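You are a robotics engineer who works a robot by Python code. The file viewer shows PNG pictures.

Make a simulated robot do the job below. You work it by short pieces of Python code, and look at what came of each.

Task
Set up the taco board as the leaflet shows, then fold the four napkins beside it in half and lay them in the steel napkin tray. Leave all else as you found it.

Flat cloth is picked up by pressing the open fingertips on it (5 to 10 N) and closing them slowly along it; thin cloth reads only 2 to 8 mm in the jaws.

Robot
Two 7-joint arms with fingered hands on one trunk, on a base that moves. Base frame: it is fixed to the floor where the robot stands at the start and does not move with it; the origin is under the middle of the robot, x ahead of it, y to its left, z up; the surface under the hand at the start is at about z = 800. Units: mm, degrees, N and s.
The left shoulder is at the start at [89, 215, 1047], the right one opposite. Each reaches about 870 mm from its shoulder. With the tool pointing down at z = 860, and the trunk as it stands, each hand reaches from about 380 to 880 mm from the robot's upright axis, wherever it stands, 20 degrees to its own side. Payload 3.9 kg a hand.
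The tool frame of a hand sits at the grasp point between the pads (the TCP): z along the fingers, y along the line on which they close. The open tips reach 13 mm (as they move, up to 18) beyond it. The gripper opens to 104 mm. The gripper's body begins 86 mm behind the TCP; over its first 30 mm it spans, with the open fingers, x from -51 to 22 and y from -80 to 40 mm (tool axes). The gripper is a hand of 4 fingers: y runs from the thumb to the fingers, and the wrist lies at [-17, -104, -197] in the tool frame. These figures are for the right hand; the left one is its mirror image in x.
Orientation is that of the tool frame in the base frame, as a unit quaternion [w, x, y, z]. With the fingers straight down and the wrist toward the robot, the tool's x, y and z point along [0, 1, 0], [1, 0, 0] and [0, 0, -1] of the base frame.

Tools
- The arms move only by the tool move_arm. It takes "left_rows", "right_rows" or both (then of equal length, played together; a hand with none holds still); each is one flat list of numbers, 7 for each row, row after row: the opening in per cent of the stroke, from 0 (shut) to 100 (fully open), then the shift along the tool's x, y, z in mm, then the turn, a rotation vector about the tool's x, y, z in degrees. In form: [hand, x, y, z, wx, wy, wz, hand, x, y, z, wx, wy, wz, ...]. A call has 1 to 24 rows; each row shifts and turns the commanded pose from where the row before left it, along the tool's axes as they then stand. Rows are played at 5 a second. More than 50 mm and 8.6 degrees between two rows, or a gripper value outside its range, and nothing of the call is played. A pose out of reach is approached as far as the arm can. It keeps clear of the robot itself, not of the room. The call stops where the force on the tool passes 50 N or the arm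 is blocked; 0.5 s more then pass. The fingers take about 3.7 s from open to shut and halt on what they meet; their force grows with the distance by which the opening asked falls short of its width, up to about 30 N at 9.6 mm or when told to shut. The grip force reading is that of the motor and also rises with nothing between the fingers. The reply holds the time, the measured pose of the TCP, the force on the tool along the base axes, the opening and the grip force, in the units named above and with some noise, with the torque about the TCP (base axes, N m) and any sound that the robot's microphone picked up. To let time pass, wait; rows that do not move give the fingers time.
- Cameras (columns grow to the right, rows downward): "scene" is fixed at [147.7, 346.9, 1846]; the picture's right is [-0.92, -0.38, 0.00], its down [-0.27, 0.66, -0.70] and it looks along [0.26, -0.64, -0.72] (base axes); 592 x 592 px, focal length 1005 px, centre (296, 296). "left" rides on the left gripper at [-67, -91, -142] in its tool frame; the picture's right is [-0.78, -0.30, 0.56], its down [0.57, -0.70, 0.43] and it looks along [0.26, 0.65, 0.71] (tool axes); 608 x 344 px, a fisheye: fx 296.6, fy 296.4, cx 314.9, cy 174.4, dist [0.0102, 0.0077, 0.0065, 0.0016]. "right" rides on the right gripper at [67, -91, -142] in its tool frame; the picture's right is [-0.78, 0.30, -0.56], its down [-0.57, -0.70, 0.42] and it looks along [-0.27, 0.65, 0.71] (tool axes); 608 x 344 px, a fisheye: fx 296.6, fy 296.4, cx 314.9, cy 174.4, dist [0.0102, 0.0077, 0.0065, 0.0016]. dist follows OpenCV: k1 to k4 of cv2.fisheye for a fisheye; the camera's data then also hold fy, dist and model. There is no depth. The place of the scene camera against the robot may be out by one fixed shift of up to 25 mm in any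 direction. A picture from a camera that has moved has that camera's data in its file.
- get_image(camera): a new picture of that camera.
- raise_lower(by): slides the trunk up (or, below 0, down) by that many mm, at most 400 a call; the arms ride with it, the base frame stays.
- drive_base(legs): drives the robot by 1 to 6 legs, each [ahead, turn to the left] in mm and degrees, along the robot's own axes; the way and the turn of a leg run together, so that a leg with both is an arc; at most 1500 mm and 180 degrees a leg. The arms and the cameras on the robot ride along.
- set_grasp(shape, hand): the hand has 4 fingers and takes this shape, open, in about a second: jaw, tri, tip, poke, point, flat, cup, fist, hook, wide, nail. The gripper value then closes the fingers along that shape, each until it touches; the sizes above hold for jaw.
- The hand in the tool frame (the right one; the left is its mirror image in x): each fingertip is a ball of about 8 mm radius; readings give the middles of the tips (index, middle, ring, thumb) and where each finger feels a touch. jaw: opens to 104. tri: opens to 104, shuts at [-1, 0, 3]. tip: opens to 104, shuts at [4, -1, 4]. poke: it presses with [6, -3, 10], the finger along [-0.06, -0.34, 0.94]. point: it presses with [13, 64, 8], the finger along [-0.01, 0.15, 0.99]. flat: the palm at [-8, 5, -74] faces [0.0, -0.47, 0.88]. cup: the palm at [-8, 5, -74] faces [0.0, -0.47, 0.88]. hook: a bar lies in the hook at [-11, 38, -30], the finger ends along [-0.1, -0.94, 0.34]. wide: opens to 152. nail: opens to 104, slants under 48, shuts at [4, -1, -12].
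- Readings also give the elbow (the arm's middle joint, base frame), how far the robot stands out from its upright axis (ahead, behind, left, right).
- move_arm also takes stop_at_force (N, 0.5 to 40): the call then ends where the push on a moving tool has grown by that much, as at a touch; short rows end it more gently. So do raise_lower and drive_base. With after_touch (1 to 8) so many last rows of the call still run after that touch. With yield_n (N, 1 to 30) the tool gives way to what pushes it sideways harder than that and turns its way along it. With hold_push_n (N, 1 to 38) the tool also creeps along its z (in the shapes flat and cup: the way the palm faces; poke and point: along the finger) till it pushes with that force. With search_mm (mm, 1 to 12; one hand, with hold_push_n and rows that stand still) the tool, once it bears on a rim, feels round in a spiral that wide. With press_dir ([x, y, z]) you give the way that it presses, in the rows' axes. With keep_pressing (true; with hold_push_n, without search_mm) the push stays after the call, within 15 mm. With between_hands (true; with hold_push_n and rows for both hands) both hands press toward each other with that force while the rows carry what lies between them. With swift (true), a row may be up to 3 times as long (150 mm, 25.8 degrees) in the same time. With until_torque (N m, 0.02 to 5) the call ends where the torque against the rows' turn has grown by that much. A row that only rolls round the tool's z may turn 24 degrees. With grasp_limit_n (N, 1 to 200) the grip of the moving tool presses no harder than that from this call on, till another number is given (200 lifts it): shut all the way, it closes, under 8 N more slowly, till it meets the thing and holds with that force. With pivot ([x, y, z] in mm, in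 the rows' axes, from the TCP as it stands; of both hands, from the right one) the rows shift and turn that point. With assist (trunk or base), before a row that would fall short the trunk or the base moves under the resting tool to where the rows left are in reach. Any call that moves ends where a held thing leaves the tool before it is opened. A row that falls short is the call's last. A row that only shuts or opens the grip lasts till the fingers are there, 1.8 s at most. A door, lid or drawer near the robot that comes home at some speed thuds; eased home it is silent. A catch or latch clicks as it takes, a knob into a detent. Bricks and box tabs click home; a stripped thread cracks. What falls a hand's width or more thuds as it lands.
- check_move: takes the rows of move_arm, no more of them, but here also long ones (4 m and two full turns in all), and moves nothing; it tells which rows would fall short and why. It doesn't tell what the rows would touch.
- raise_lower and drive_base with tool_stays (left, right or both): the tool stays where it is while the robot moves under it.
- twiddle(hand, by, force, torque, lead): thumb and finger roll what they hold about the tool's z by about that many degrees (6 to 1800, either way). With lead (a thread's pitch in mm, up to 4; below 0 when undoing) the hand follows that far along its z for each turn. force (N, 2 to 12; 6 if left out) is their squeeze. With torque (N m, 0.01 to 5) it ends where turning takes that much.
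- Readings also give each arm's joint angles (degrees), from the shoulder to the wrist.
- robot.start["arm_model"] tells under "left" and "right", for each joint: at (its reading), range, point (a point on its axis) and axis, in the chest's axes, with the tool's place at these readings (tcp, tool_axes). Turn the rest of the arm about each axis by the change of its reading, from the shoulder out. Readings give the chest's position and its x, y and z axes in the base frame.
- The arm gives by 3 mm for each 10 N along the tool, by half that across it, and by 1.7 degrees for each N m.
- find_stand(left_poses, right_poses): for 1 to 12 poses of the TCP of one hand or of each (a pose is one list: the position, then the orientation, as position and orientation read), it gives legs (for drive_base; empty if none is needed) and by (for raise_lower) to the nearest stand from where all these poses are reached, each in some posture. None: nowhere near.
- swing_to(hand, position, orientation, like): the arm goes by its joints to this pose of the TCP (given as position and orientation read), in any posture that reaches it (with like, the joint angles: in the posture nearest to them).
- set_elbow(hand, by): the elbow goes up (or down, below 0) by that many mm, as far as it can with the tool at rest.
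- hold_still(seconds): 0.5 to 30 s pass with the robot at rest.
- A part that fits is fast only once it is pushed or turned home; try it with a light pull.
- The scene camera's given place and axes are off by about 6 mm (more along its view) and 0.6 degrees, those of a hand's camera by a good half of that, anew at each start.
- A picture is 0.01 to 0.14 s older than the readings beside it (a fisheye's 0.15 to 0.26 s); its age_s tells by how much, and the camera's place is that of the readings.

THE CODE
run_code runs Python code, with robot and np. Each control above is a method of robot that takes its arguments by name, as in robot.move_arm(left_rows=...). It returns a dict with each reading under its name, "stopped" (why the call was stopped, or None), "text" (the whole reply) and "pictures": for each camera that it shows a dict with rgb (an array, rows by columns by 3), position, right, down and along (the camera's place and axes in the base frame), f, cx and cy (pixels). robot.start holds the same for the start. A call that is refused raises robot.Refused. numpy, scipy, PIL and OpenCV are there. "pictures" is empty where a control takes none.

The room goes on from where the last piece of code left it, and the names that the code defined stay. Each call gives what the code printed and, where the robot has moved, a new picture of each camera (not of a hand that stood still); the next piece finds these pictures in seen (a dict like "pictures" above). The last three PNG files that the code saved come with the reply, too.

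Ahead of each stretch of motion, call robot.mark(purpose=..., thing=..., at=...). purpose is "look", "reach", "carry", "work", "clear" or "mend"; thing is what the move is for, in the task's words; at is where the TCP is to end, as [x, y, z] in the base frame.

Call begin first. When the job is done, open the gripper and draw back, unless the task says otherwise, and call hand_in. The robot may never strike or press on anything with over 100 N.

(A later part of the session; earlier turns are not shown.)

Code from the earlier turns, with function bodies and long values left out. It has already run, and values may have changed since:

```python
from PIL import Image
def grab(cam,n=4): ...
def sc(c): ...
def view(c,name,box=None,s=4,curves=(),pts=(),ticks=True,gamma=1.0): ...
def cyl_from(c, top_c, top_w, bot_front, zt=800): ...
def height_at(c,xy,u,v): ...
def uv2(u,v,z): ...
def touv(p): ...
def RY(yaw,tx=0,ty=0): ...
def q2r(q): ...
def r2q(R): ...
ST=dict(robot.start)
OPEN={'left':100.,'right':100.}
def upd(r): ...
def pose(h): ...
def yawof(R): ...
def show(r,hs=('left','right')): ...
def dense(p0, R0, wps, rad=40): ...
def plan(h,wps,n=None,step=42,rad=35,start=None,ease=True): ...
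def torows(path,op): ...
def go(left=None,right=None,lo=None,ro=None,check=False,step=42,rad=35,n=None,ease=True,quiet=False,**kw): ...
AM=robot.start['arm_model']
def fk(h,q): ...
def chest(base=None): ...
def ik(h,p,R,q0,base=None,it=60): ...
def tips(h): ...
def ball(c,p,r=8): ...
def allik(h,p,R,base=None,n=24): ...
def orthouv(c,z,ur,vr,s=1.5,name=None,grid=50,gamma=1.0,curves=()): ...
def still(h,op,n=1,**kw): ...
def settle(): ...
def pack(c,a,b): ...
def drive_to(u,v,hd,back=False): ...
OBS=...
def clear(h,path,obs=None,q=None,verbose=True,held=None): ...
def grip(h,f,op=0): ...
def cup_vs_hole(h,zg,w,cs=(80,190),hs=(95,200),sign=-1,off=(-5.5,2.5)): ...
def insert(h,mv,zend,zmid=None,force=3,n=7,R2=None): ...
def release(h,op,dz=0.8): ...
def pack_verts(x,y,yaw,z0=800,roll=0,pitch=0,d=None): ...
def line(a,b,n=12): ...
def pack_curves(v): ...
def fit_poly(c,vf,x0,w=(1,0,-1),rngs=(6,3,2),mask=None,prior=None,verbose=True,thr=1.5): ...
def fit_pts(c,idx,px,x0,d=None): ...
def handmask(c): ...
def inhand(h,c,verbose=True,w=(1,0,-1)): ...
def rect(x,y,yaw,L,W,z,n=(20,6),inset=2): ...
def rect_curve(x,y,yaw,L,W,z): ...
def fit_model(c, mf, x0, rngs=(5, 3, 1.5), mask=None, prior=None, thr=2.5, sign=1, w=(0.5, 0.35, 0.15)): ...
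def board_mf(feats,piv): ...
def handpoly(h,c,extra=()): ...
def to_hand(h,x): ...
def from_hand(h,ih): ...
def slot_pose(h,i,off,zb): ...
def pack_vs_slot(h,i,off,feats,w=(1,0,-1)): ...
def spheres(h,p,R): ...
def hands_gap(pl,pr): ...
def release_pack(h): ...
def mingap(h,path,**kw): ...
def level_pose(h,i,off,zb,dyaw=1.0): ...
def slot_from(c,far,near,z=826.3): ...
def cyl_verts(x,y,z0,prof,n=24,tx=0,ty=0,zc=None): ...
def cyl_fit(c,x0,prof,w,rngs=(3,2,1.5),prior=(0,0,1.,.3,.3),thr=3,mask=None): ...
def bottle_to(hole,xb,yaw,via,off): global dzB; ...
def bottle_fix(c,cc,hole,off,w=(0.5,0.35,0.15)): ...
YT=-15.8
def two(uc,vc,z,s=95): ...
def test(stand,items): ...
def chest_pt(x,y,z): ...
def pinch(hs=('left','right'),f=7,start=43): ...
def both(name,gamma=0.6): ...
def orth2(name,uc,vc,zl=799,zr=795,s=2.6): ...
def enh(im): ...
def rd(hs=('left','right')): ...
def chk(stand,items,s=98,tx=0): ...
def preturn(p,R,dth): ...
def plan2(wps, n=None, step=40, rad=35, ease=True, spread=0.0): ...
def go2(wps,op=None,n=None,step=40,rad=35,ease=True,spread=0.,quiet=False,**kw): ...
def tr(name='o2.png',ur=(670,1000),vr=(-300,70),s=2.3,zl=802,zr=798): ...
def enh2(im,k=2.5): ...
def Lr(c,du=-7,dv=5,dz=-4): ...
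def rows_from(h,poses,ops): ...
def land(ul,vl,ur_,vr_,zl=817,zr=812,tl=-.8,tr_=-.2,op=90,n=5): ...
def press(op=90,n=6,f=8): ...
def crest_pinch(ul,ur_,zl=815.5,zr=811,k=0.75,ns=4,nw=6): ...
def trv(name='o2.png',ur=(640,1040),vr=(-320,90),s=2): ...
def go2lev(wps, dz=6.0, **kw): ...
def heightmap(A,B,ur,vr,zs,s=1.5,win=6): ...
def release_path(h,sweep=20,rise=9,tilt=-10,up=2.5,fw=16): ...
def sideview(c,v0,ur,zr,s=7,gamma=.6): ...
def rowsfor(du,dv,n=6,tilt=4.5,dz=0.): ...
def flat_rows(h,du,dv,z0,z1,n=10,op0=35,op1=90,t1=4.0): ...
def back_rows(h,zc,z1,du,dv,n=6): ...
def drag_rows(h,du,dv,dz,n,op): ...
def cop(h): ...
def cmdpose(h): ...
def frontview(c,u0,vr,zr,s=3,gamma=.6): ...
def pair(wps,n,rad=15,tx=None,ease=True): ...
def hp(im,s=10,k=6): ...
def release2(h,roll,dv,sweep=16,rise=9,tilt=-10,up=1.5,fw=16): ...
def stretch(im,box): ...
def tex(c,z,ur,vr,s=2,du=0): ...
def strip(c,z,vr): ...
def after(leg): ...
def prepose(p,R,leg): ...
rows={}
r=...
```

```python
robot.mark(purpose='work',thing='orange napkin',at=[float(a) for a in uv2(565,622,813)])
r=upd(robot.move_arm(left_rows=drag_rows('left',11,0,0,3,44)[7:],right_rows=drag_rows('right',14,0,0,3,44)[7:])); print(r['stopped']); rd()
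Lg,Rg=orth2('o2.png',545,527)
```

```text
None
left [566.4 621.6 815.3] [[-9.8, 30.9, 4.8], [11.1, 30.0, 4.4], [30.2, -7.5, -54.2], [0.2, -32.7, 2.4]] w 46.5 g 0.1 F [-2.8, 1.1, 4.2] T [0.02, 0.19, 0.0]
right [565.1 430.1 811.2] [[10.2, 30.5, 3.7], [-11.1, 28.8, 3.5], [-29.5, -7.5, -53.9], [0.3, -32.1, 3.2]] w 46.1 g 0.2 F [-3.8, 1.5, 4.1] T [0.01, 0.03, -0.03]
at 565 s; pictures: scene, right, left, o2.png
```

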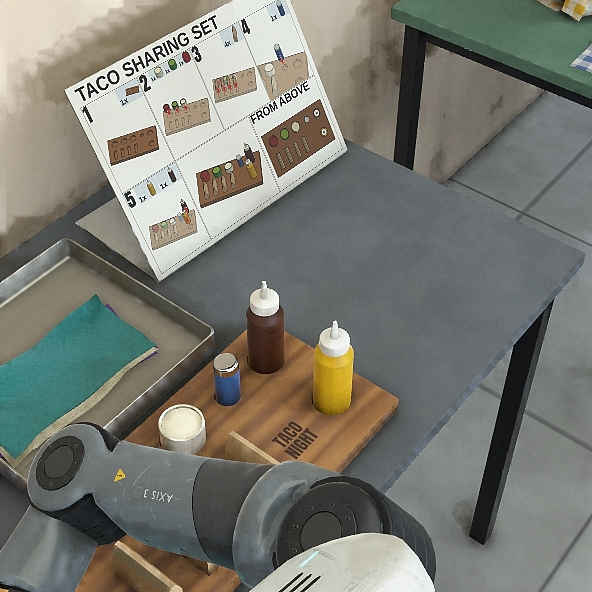

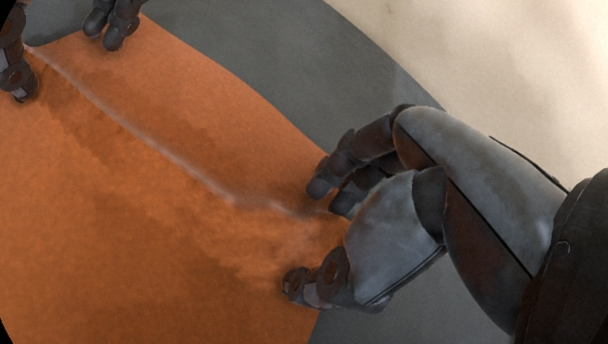

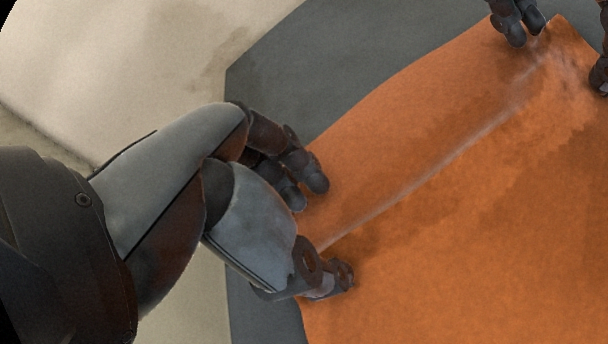

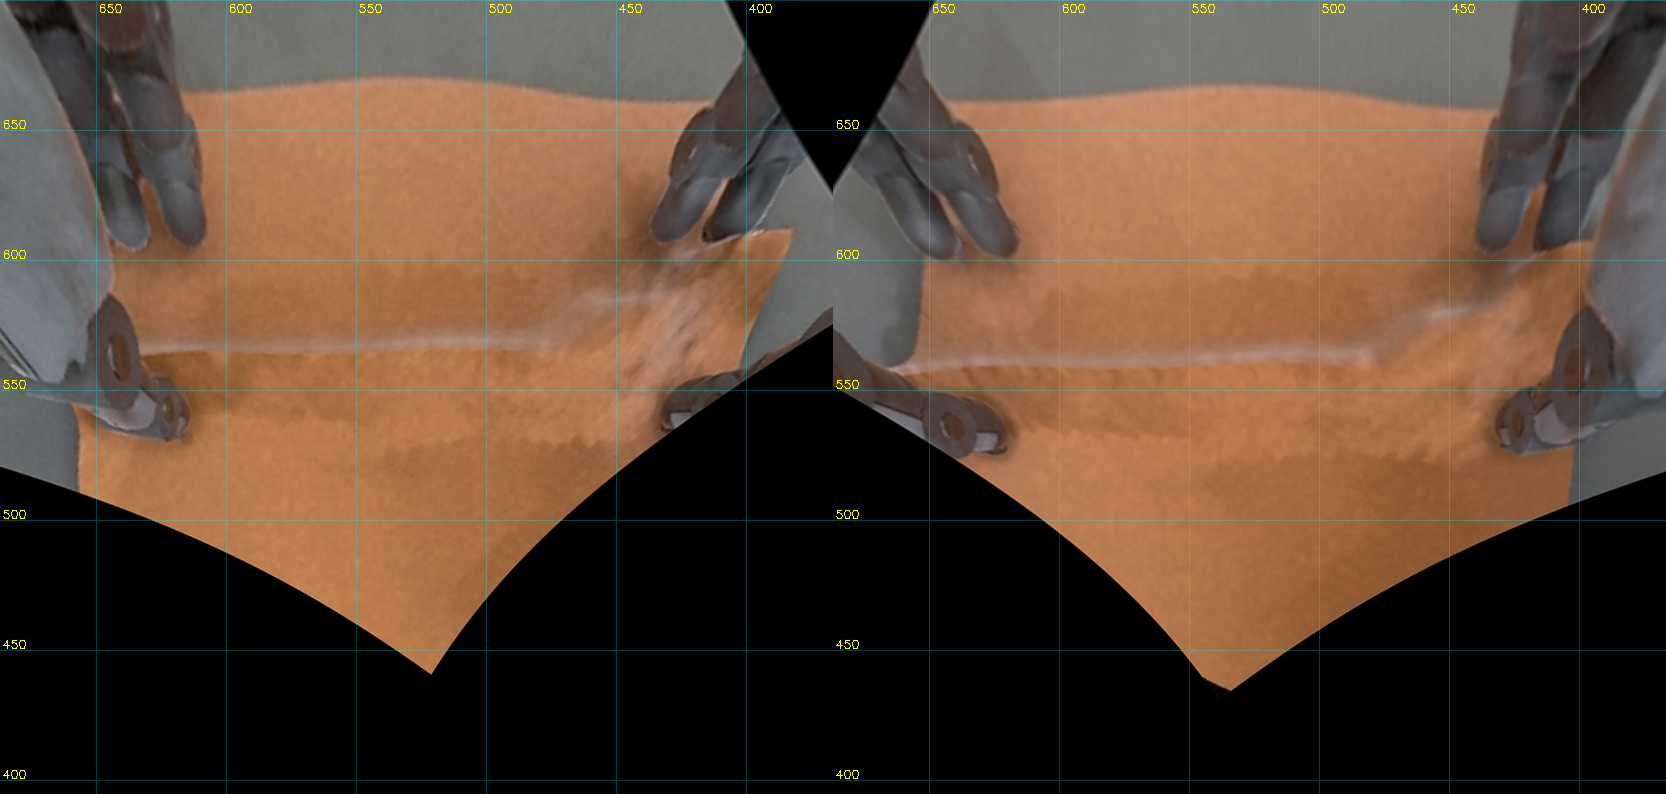

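```python
r=upd(robot.move_arm(left_rows=[44.,0,-2.5,1.0,2.25,0,0]*2+[0.,0,0,0,0,0,0],grasp_limit_n=18)); OPEN['left']=0.; print(r['stopped'],r['time_s']); rd()
if ST['left_grasp_force']<15: settle(); rd()
Lg,Rg=orth2('o2.png',545,527); both('b.png');
for a in ((-7,-9,3,3),(-8,-10,3,3),(-10,-8,3,2)):
    print(a,hands_gap([(uv2(562,624,820),RY(YT+a[0],-1,a[1]))],[(uv2(558,486,811),RY(YT+a[2],-3,a[3]))]))
```

```text
None 568.5
left [564.1 621.5 813.5] [[-7.9, -0.7, 3.0], [11.8, -1.1, 1.1], [30.7, -7.2, -59.7], [0.9, -15.8, 2.4]] w 0.0 g 17.6 F [1.7, -0.4, 4.6] T [-0.03, -0.01, 0.05]
right [566.8 429.5 811.2] [[10.2, 30.5, 3.7], [-11.1, 28.8, 3.5], [-29.5, -7.5, -53.9], [0.1, -31.6, 2.9]] w 45.4 g 0.0 F [-1.6, 0.3, 5.4] T [0.01, 0.12, -0.01]
(-7, -9, 3, 3) (11, 0, 'cam', 'cam')
(-8, -10, 3, 3) (15, 0, 'cam', 'cam')
(-10, -8, 3, 2) (11, 0, 'cam', 'cam')
at 569 s; pictures: scene, left, o2.png, b.png
```

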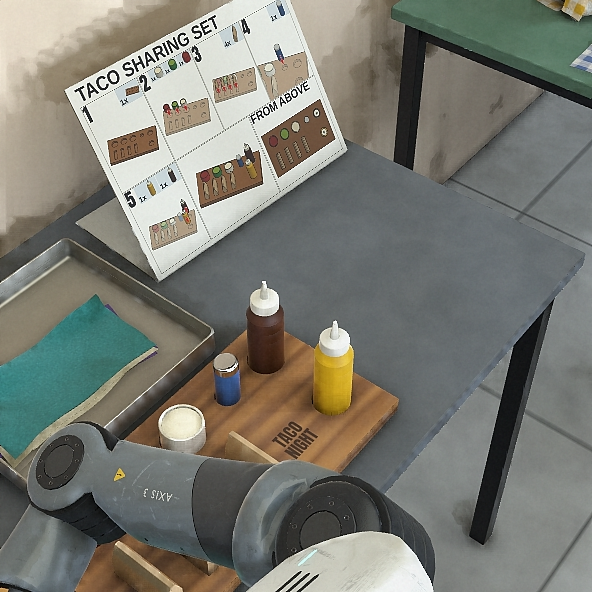

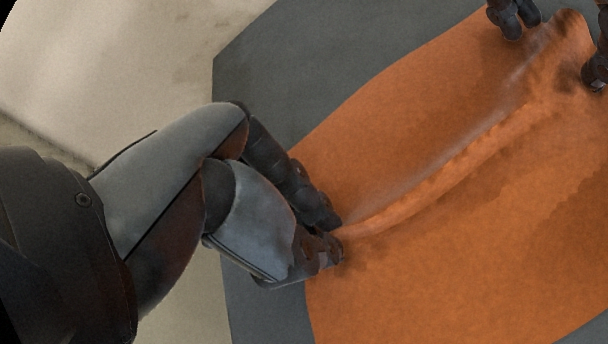

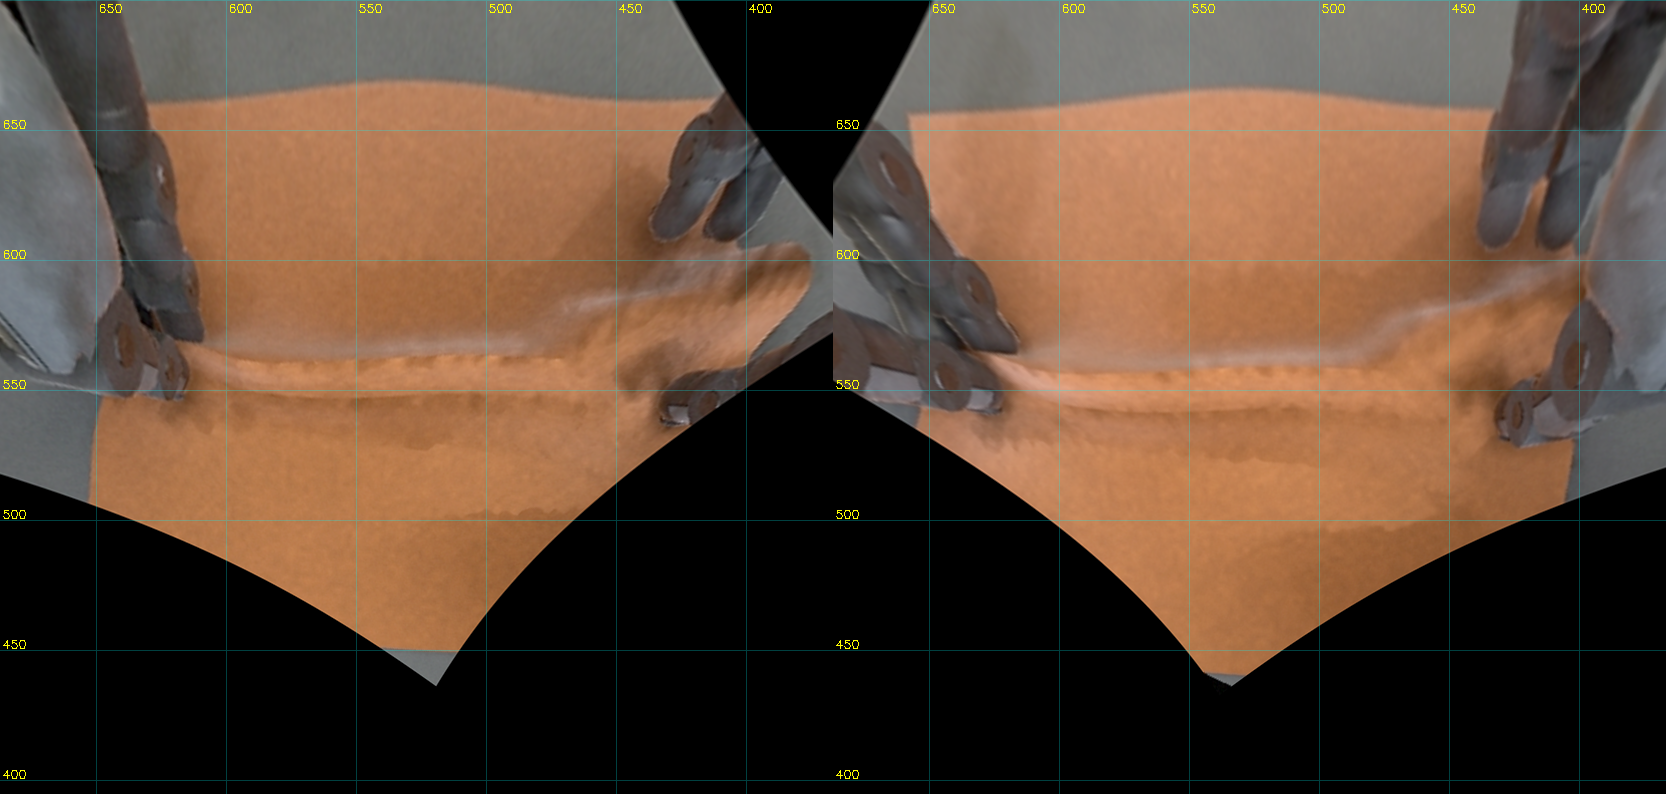

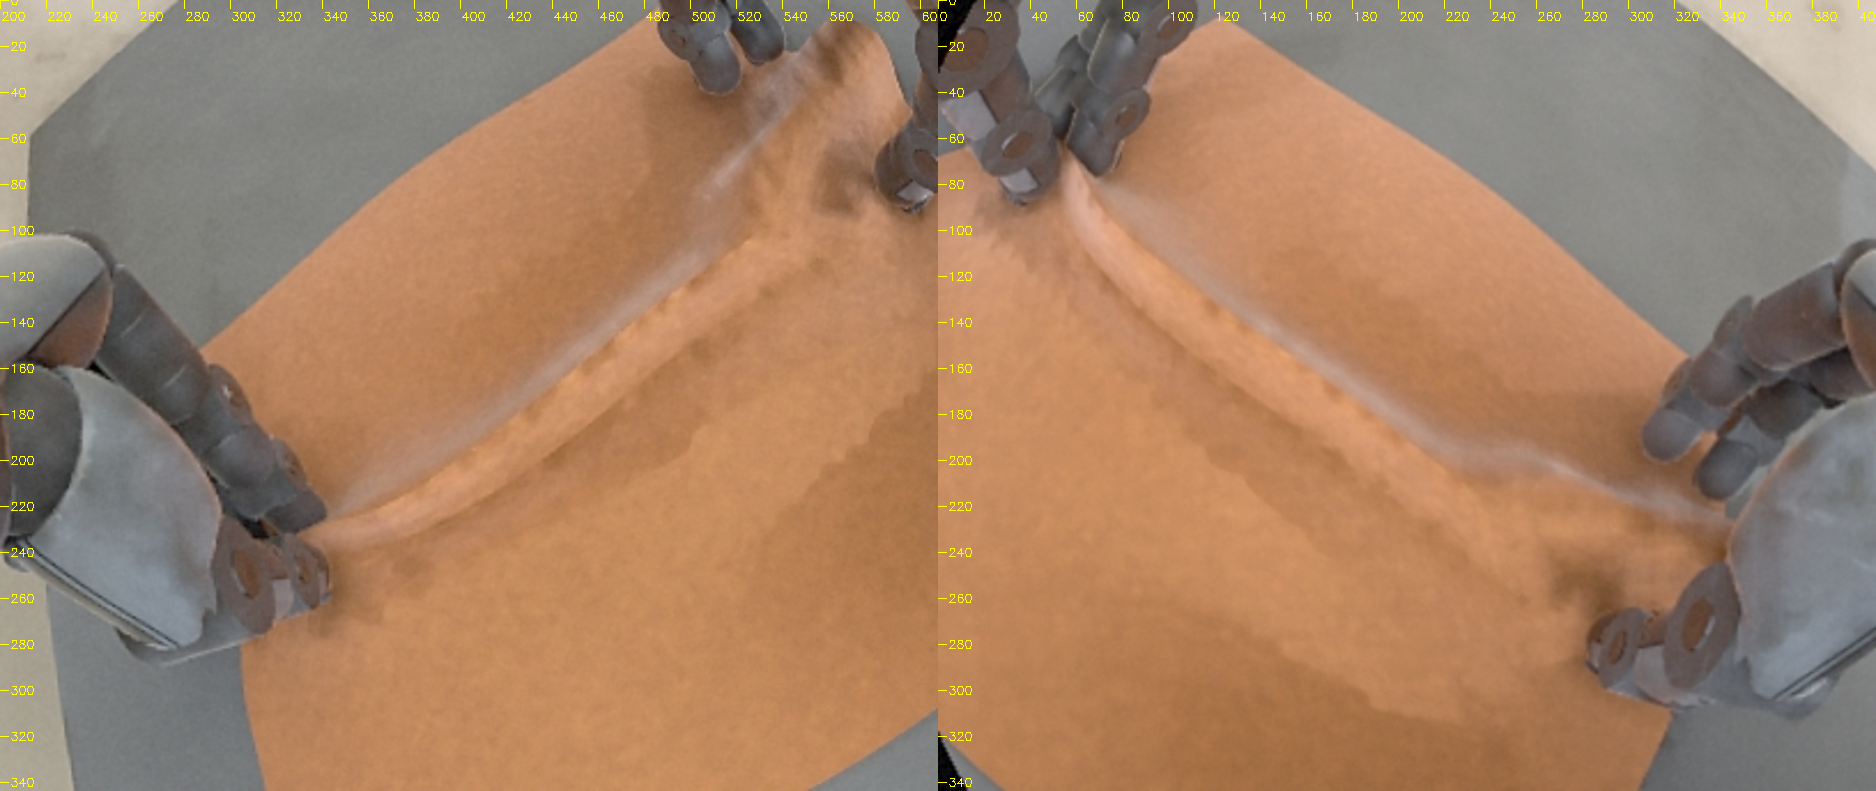

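```python
robot.mark(purpose='reach',thing='orange napkin',at=[float(x) for x in uv2(560,483,811)])
pl,Rl=cmdpose('left'); pr,Rr=cmdpose('right')
RL=RY(YT-6,-1,-9); RR=RY(YT+2.5,-3,2.5)
PL=[(pl,Rl),(pl+[0,0,5],Rl),(uv2(563,622.5,819),RY(YT-2,-1,-3)),(uv2(563,623,820),RY(YT-4,-1,-6))]+[(uv2(563,623.5,820),RL)]*7
PR=[(pr,Rr),(pr+uv2(-2,0,9),Rr),(uv2(561,438,825),RY(YT+1,-4,1)),(uv2(559,456,825),RR),(uv2(559,474,823),RR),(uv2(560,482,819),RR),(uv2(560,483,814),RR),(uv2(560,483,811),RR),(uv2(560,483,809),RR),(uv2(560,483,808),RR),(uv2(560,483,807.8),RR)]
print(hands_gap(PL,PR)); rows=dict(left_rows=torows(PL,0),right_rows=torows(PR,44)); t=robot.check_move(**rows)['text']; print(t[:100])
if t.startswith('every'):
    r=upd(robot.move_arm(**rows)); print(r['stopped']); show(r)
    Lg,Rg=orth2('o2.png',545,527); both('b.png');
```

```text
(9, 6, 'cam', 'cam')
every row is in reach
left fingertips at the last pose, as now bent (base frame): [[708.0, 441.0, 81
None
t 571.0 stopped: None base [118.4, 166.2, 10.0] chest z 1151.6
left [712.4 447.1 819. ] uv [563.7 624.2 819. ] yaw -21.6 z [-0.044 -0.148 -0.988] F [-0.2, 0.2, -0.6] T [-0.07, -0.06, 0.01] w 0.0 g 17.7 
   tips [[-6.9, 0.1, 2.8], [11.0, -2.1, 3.2], [29.7, -5.3, -64.6], [-0.5, -16.2, 3.3]] q [72.9, 66.2, -93.7, 98.1, 82.6, -23.8, 22.4] elbow [332.2, 639.1, 1163.1]
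right [670.6 312.6 809.7] uv [560.1 483.4 809.7] yaw -13.5 z [ 0.065  0.028 -0.998] F [-0.6, -0.7, 1.9] T [0.02, -0.06, 0.02] w 45.4 g 0.0 
   tips [[10.2, 30.5, 3.7], [-11.1, 28.8, 3.5], [-29.5, -7.5, -53.9], [0.1, -31.6, 2.9]] q [65.1, 24.4, -84.6, 95.4, 28.4, -90.5, 114.7] elbow [513.0, -28.9, 1050.0]
   left joints allow a turn about the tool's z of : [0.0, 0.0]
   right joints allow a turn about the tool's z of : [50.0, -90.0]
at 571 s; pictures: scene, right, left, o2.png, b.png
```

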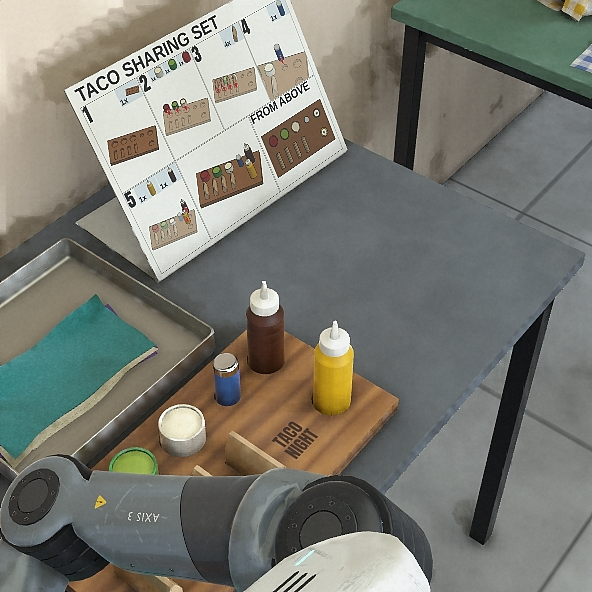

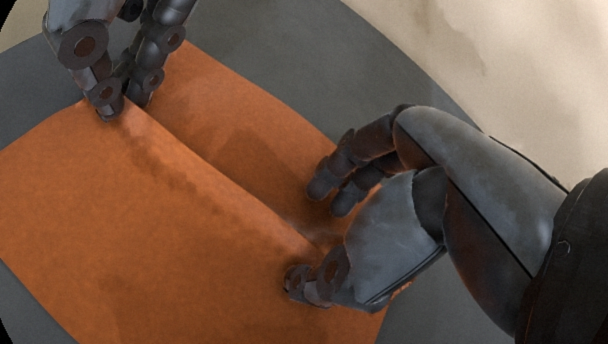

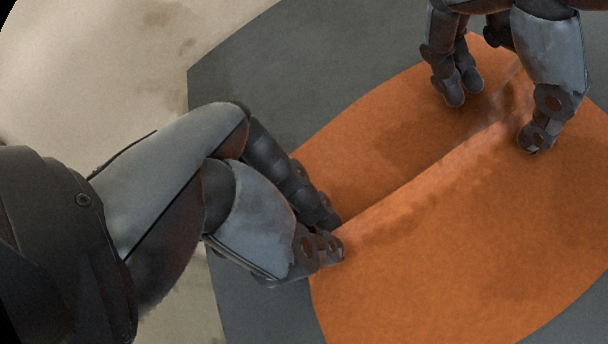

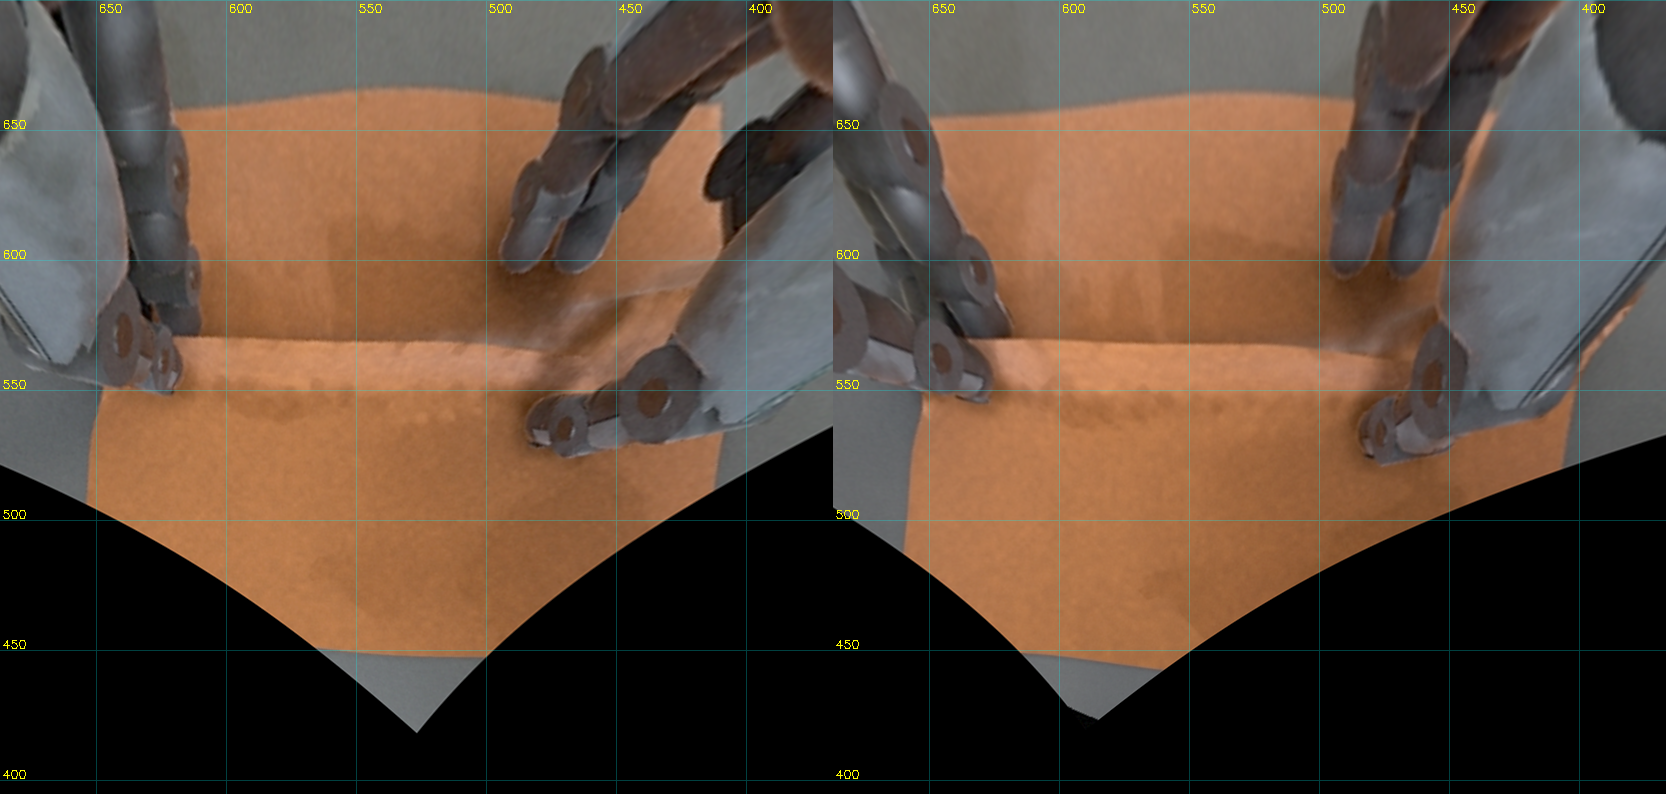

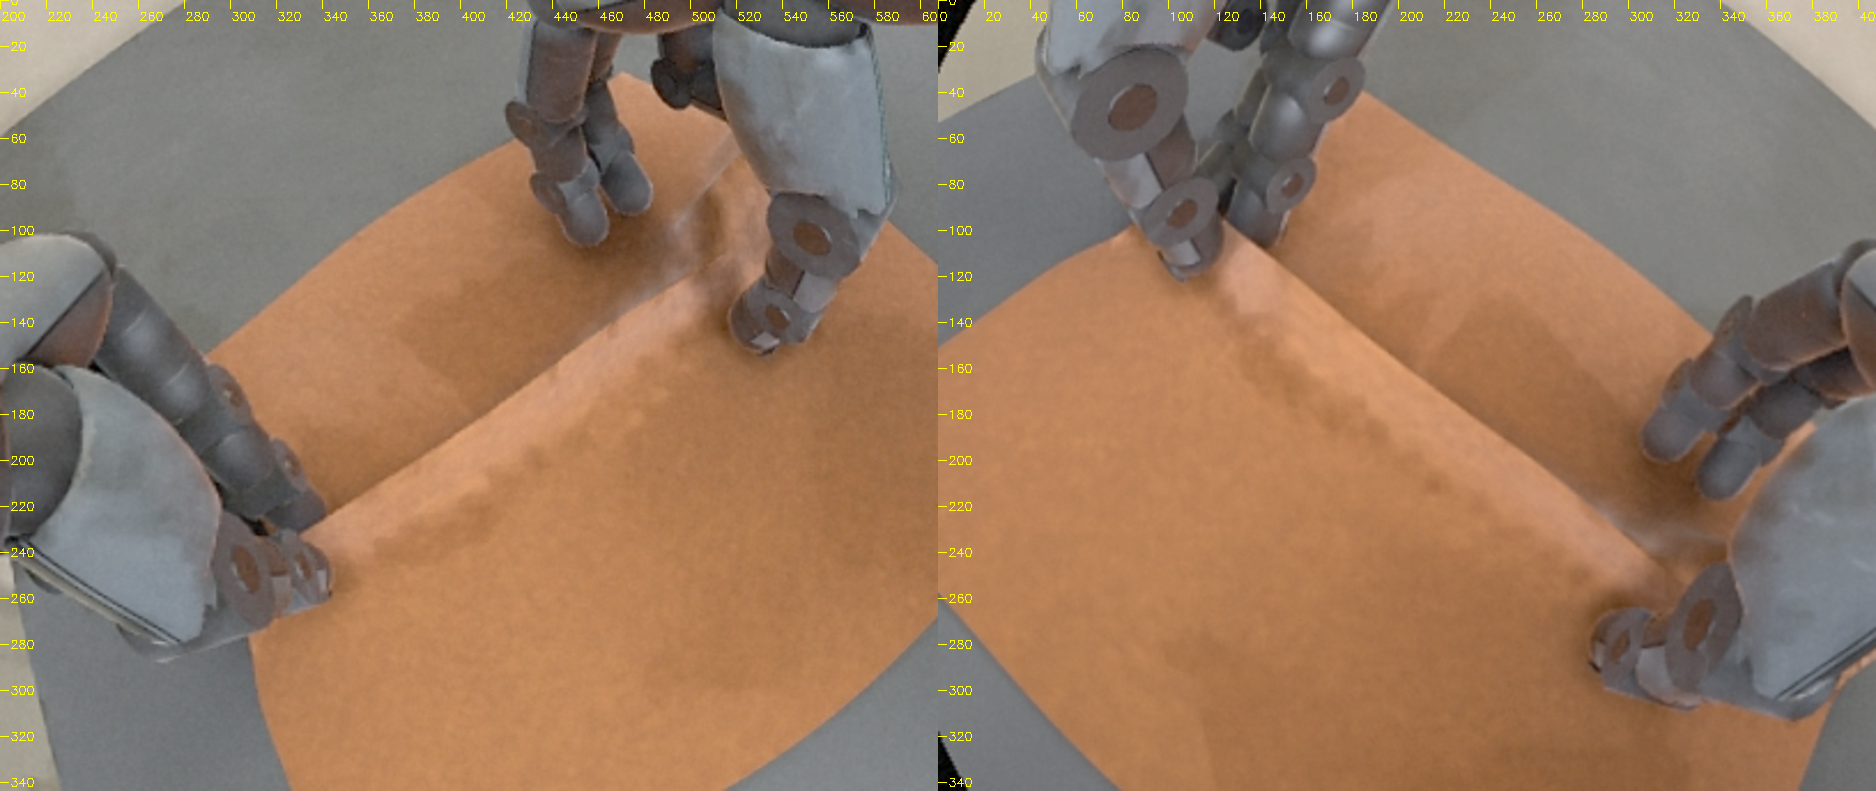

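```python
robot.mark(purpose='work',thing='orange napkin',at=[float(x) for x in uv2(557,483,809)])
r=upd(robot.move_arm(right_rows=[44.,0,-2.5,1.2,1.5,0,0]+[0.,0,0,0,0,0,0],grasp_limit_n=18)); OPEN['right']=0.; print(r['stopped'],r['time_s']); rd()
if ST['right_grasp_force']<15 or ST['right_grip_width']>3: settle(); rd()
Lg,Rg=orth2('o2.png',545,527); both('b.png');
```

```text
None 573.6
left [563.7 624.3 818.9] [[-6.9, 0.1, 2.8], [11.0, -2.1, 3.2], [29.7, -5.3, -64.6], [-0.5, -16.2, 3.3]] w 0.0 g 17.6 F [0.3, 0.2, -0.5] T [-0.06, 0.0, -0.01]
right [557.4 483.3 808.2] [[6.2, 0.4, 3.0], [-11.5, -0.3, 2.3], [-29.7, -6.8, -59.3], [-0.3, -16.4, 2.1]] w 0.0 g 17.8 F [-1.7, -0.1, 1.9] T [0.04, -0.1, 0.01]
at 574 s; pictures: scene, right, o2.png, b.png
```

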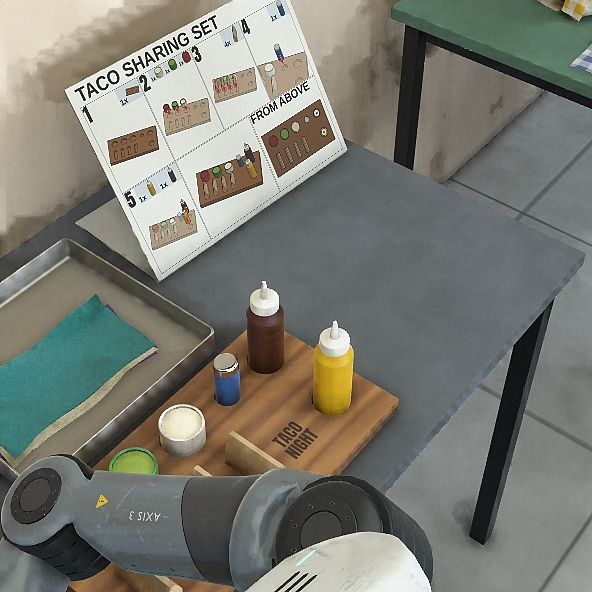

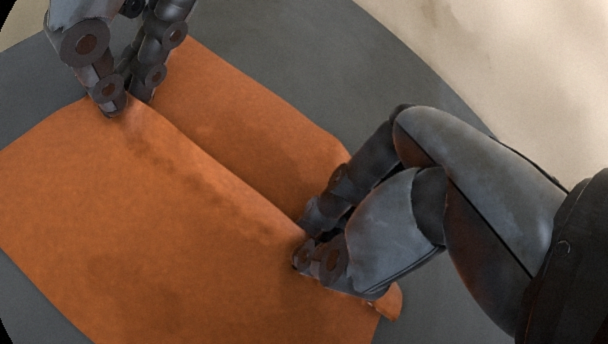

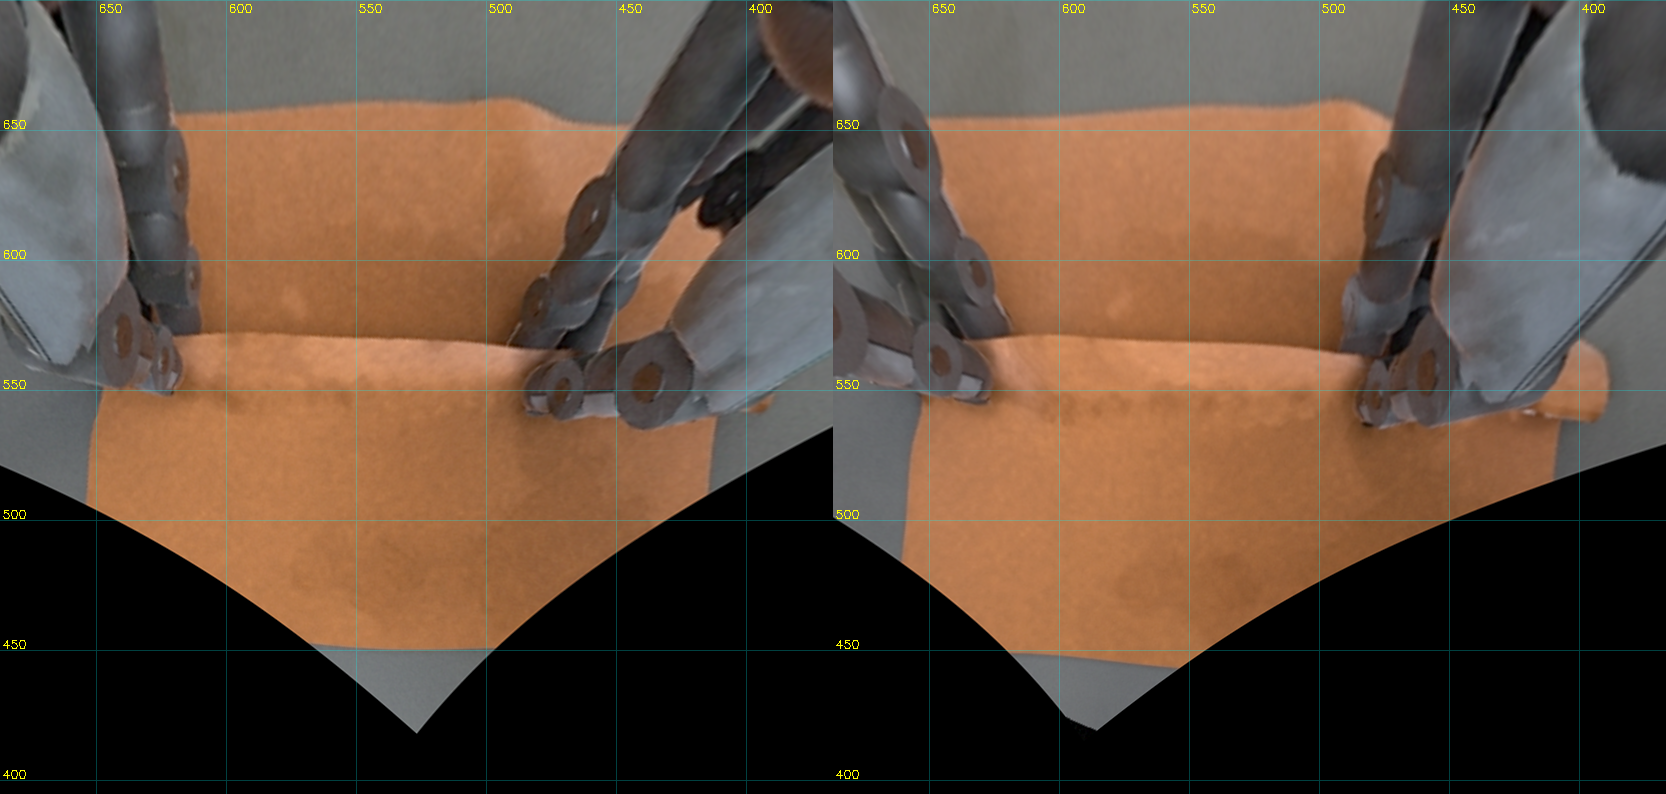

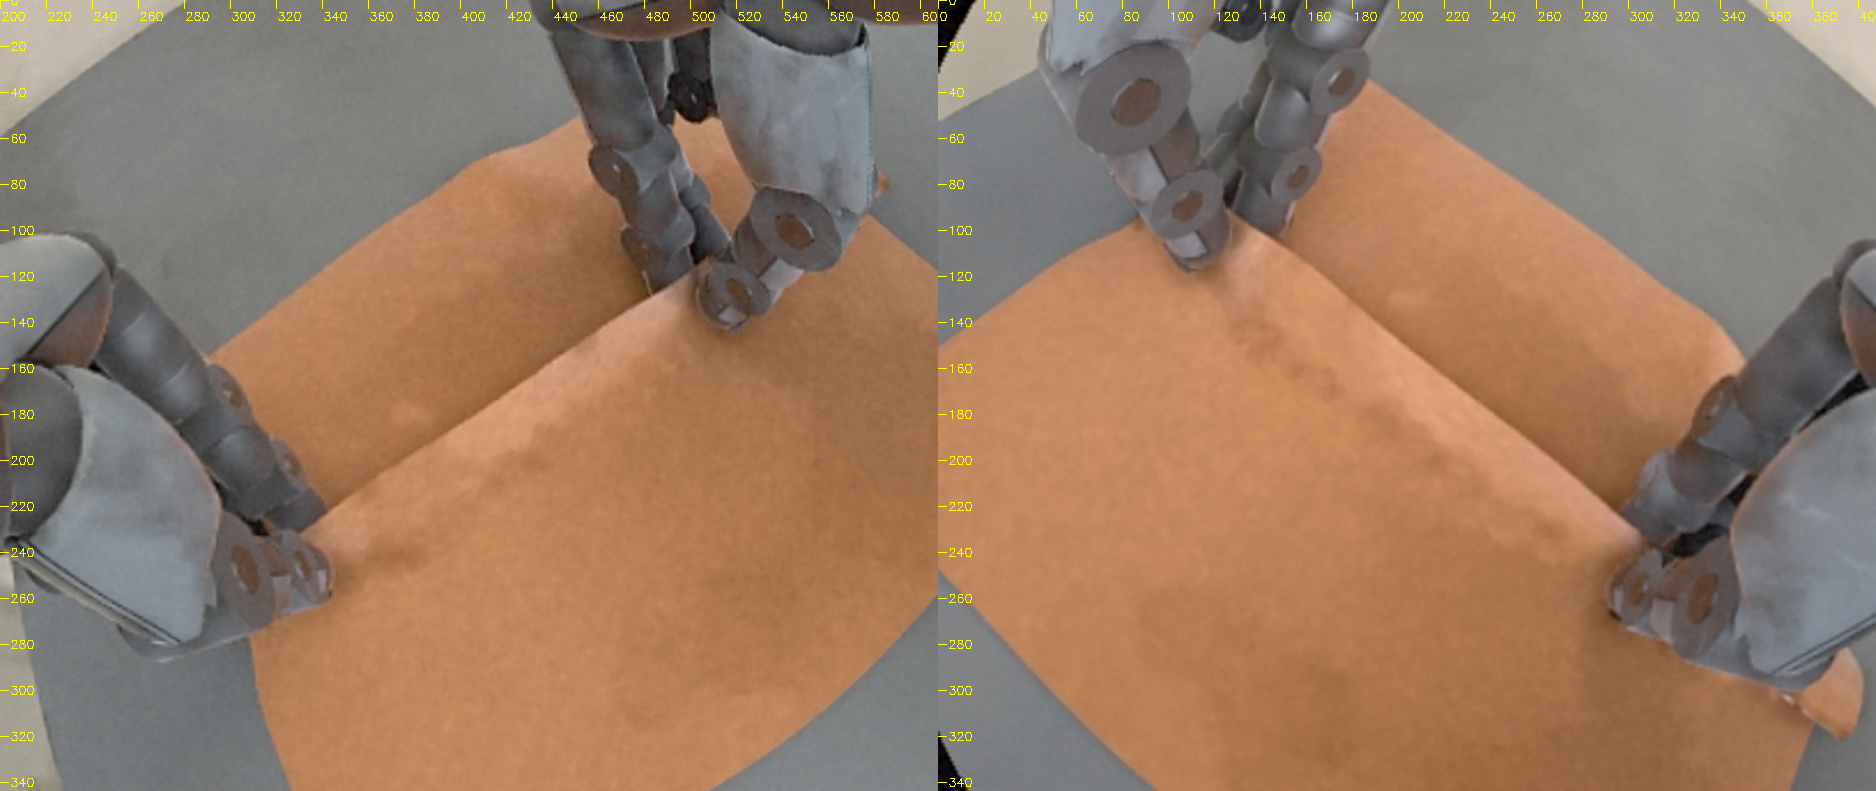

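```python
robot.mark(purpose='carry',thing='orange napkin',at=[float(x) for x in uv2(590,626,998)])
pl,Rl=cmdpose('left'); pr,Rr=cmdpose('right')
RL=RY(YT-6,0,-8); RR=RY(YT+2.5,0,2.5)
PL=plan('left',[(uv2(563,625,850),RL),(uv2(566,626,935),RL),(uv2(590,626,998),RL)],n=10,rad=15,start=(pl,Rl))
PR=plan('right',[(uv2(557,483,845),RR),(uv2(560,482.5,931),RR),(uv2(584,482.5,994),RR)],n=10,rad=15,start=(pr,Rr))
print(hands_gap(PL,PR)); rows=dict(left_rows=torows(PL,0),right_rows=torows(PR,0)); t=robot.check_move(**rows)['text']; print(t[:300])
if t.startswith('every'):
    r=upd(robot.move_arm(**rows)); print(r['stopped']); show(r)
    Lg,Rg=both('b.png'); Image.fromarray(np.hstack([frontview(Lg,582,(370,690),(830,1020),2.6),frontview(Rg,576,(370,690),(830,1020),2.6)])).save('f.png')
```

```text
(7, 10, 'cam', 'cam')
every row is in reach
left fingertips at the last pose, as now bent (base frame): [[736.0, 435.0, 996.0], [740.0, 452.0, 993.0], [748.0, 479.0, 1058.0], [723.0, 447.0, 995.0]]
right fingertips at the last pose, as now bent (base frame): [[695.0, 312.0, 991.0], [690.0, 295.0, 990.0], [679.0, 276.0, 1
None
t 576.4 stopped: None base [118.4, 166.2, 10.0] chest z 1151.3
left [738.4 441.7 997.7] uv [590.2 626.1 997.7] yaw -22.1 z [-0.054 -0.128 -0.99 ] F [0.1, -0.2, -0.7] T [-0.08, 0.0, -0.02] w 0.0 g 18.1 
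   tips [[-6.9, 0.1, 2.8], [11.0, -2.1, 3.2], [29.7, -5.3, -64.6], [-0.5, -16.2, 3.3]] q [87.5, 70.9, -83.7, 98.2, 100.2, -44.7, 15.1] elbow [326.0, 634.8, 1228.9]
right [693.4 305.8 994.7] uv [583.9 483.  994.7] yaw -13.4 z [ 0.006  0.035 -0.999] F [-0.6, 0.7, -0.1] T [-0.03, -0.1, -0.04] w 0.0 g 17.9 
   tips [[6.2, 0.4, 3.0], [-11.7, -1.0, 4.5], [-29.9, -5.1, -64.3], [-0.1, -15.4, 3.1]] q [77.4, 30.6, -66.9, 101.7, 46.6, -103.0, 102.9] elbow [535.1, -35.0, 1130.0]
   left joints allow a turn about the tool's z of : [80.0, -20.0]
   right joints allow a turn about the tool's z of : [50.0, -180.0]
at 577 s; pictures: scene, right, left, b.png, f.png
```

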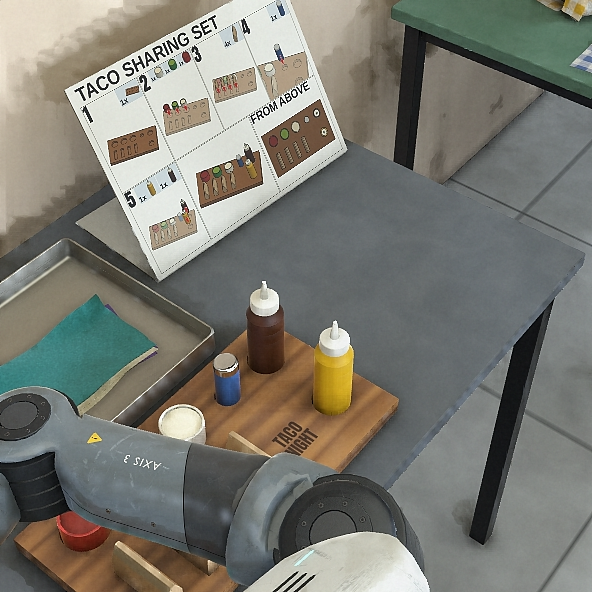

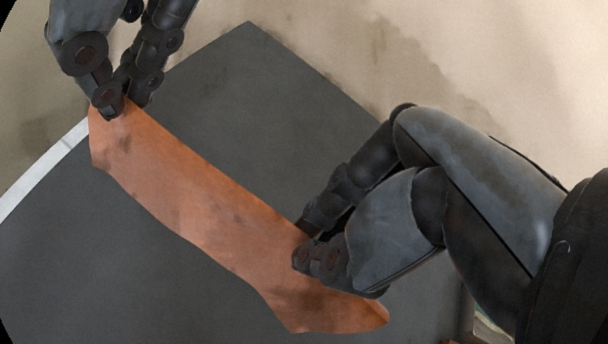

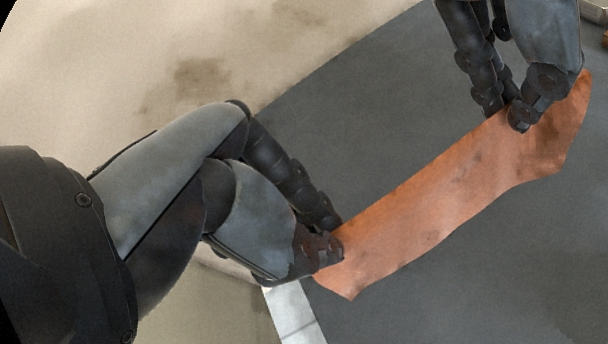

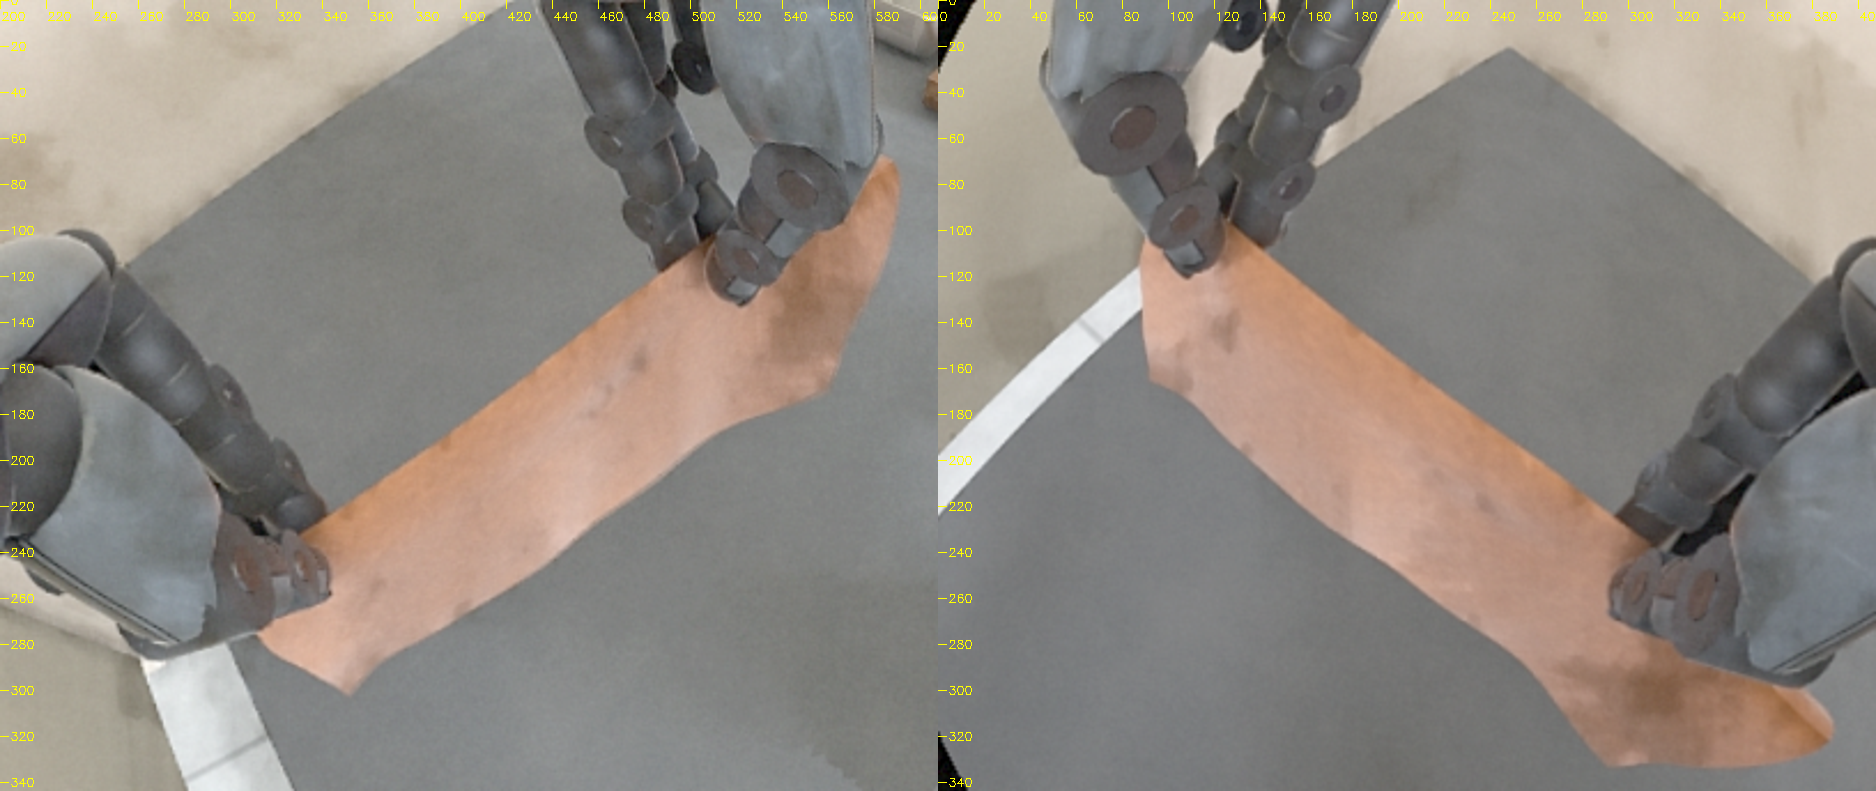

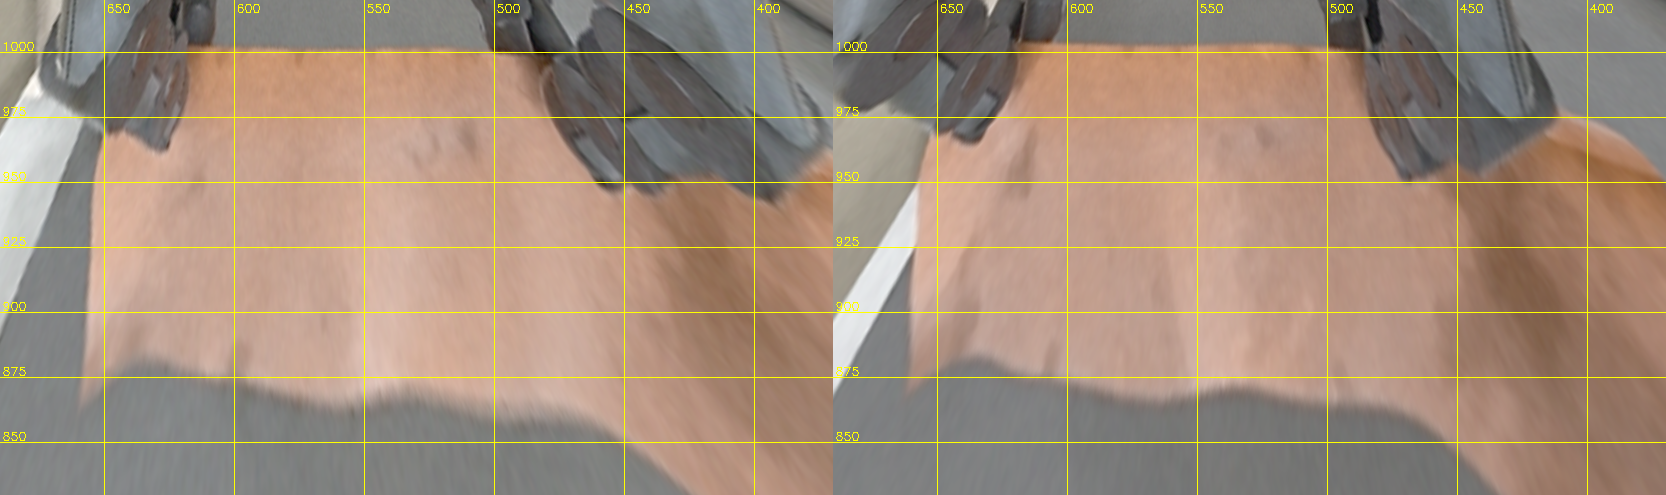

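```python
import inspect
Lg,Rg=both('b.png')
S=sc(grab('scene',4))
view(S,'s.png',s=2)
show(settle()) if False else None
print(touv(pose('left')[0]),touv(pose('right')[0]))
```

```text
[590.2 626.1 997.7] [583.9 483.  994.7]
at 577 s; pictures: b.png, s.png
```

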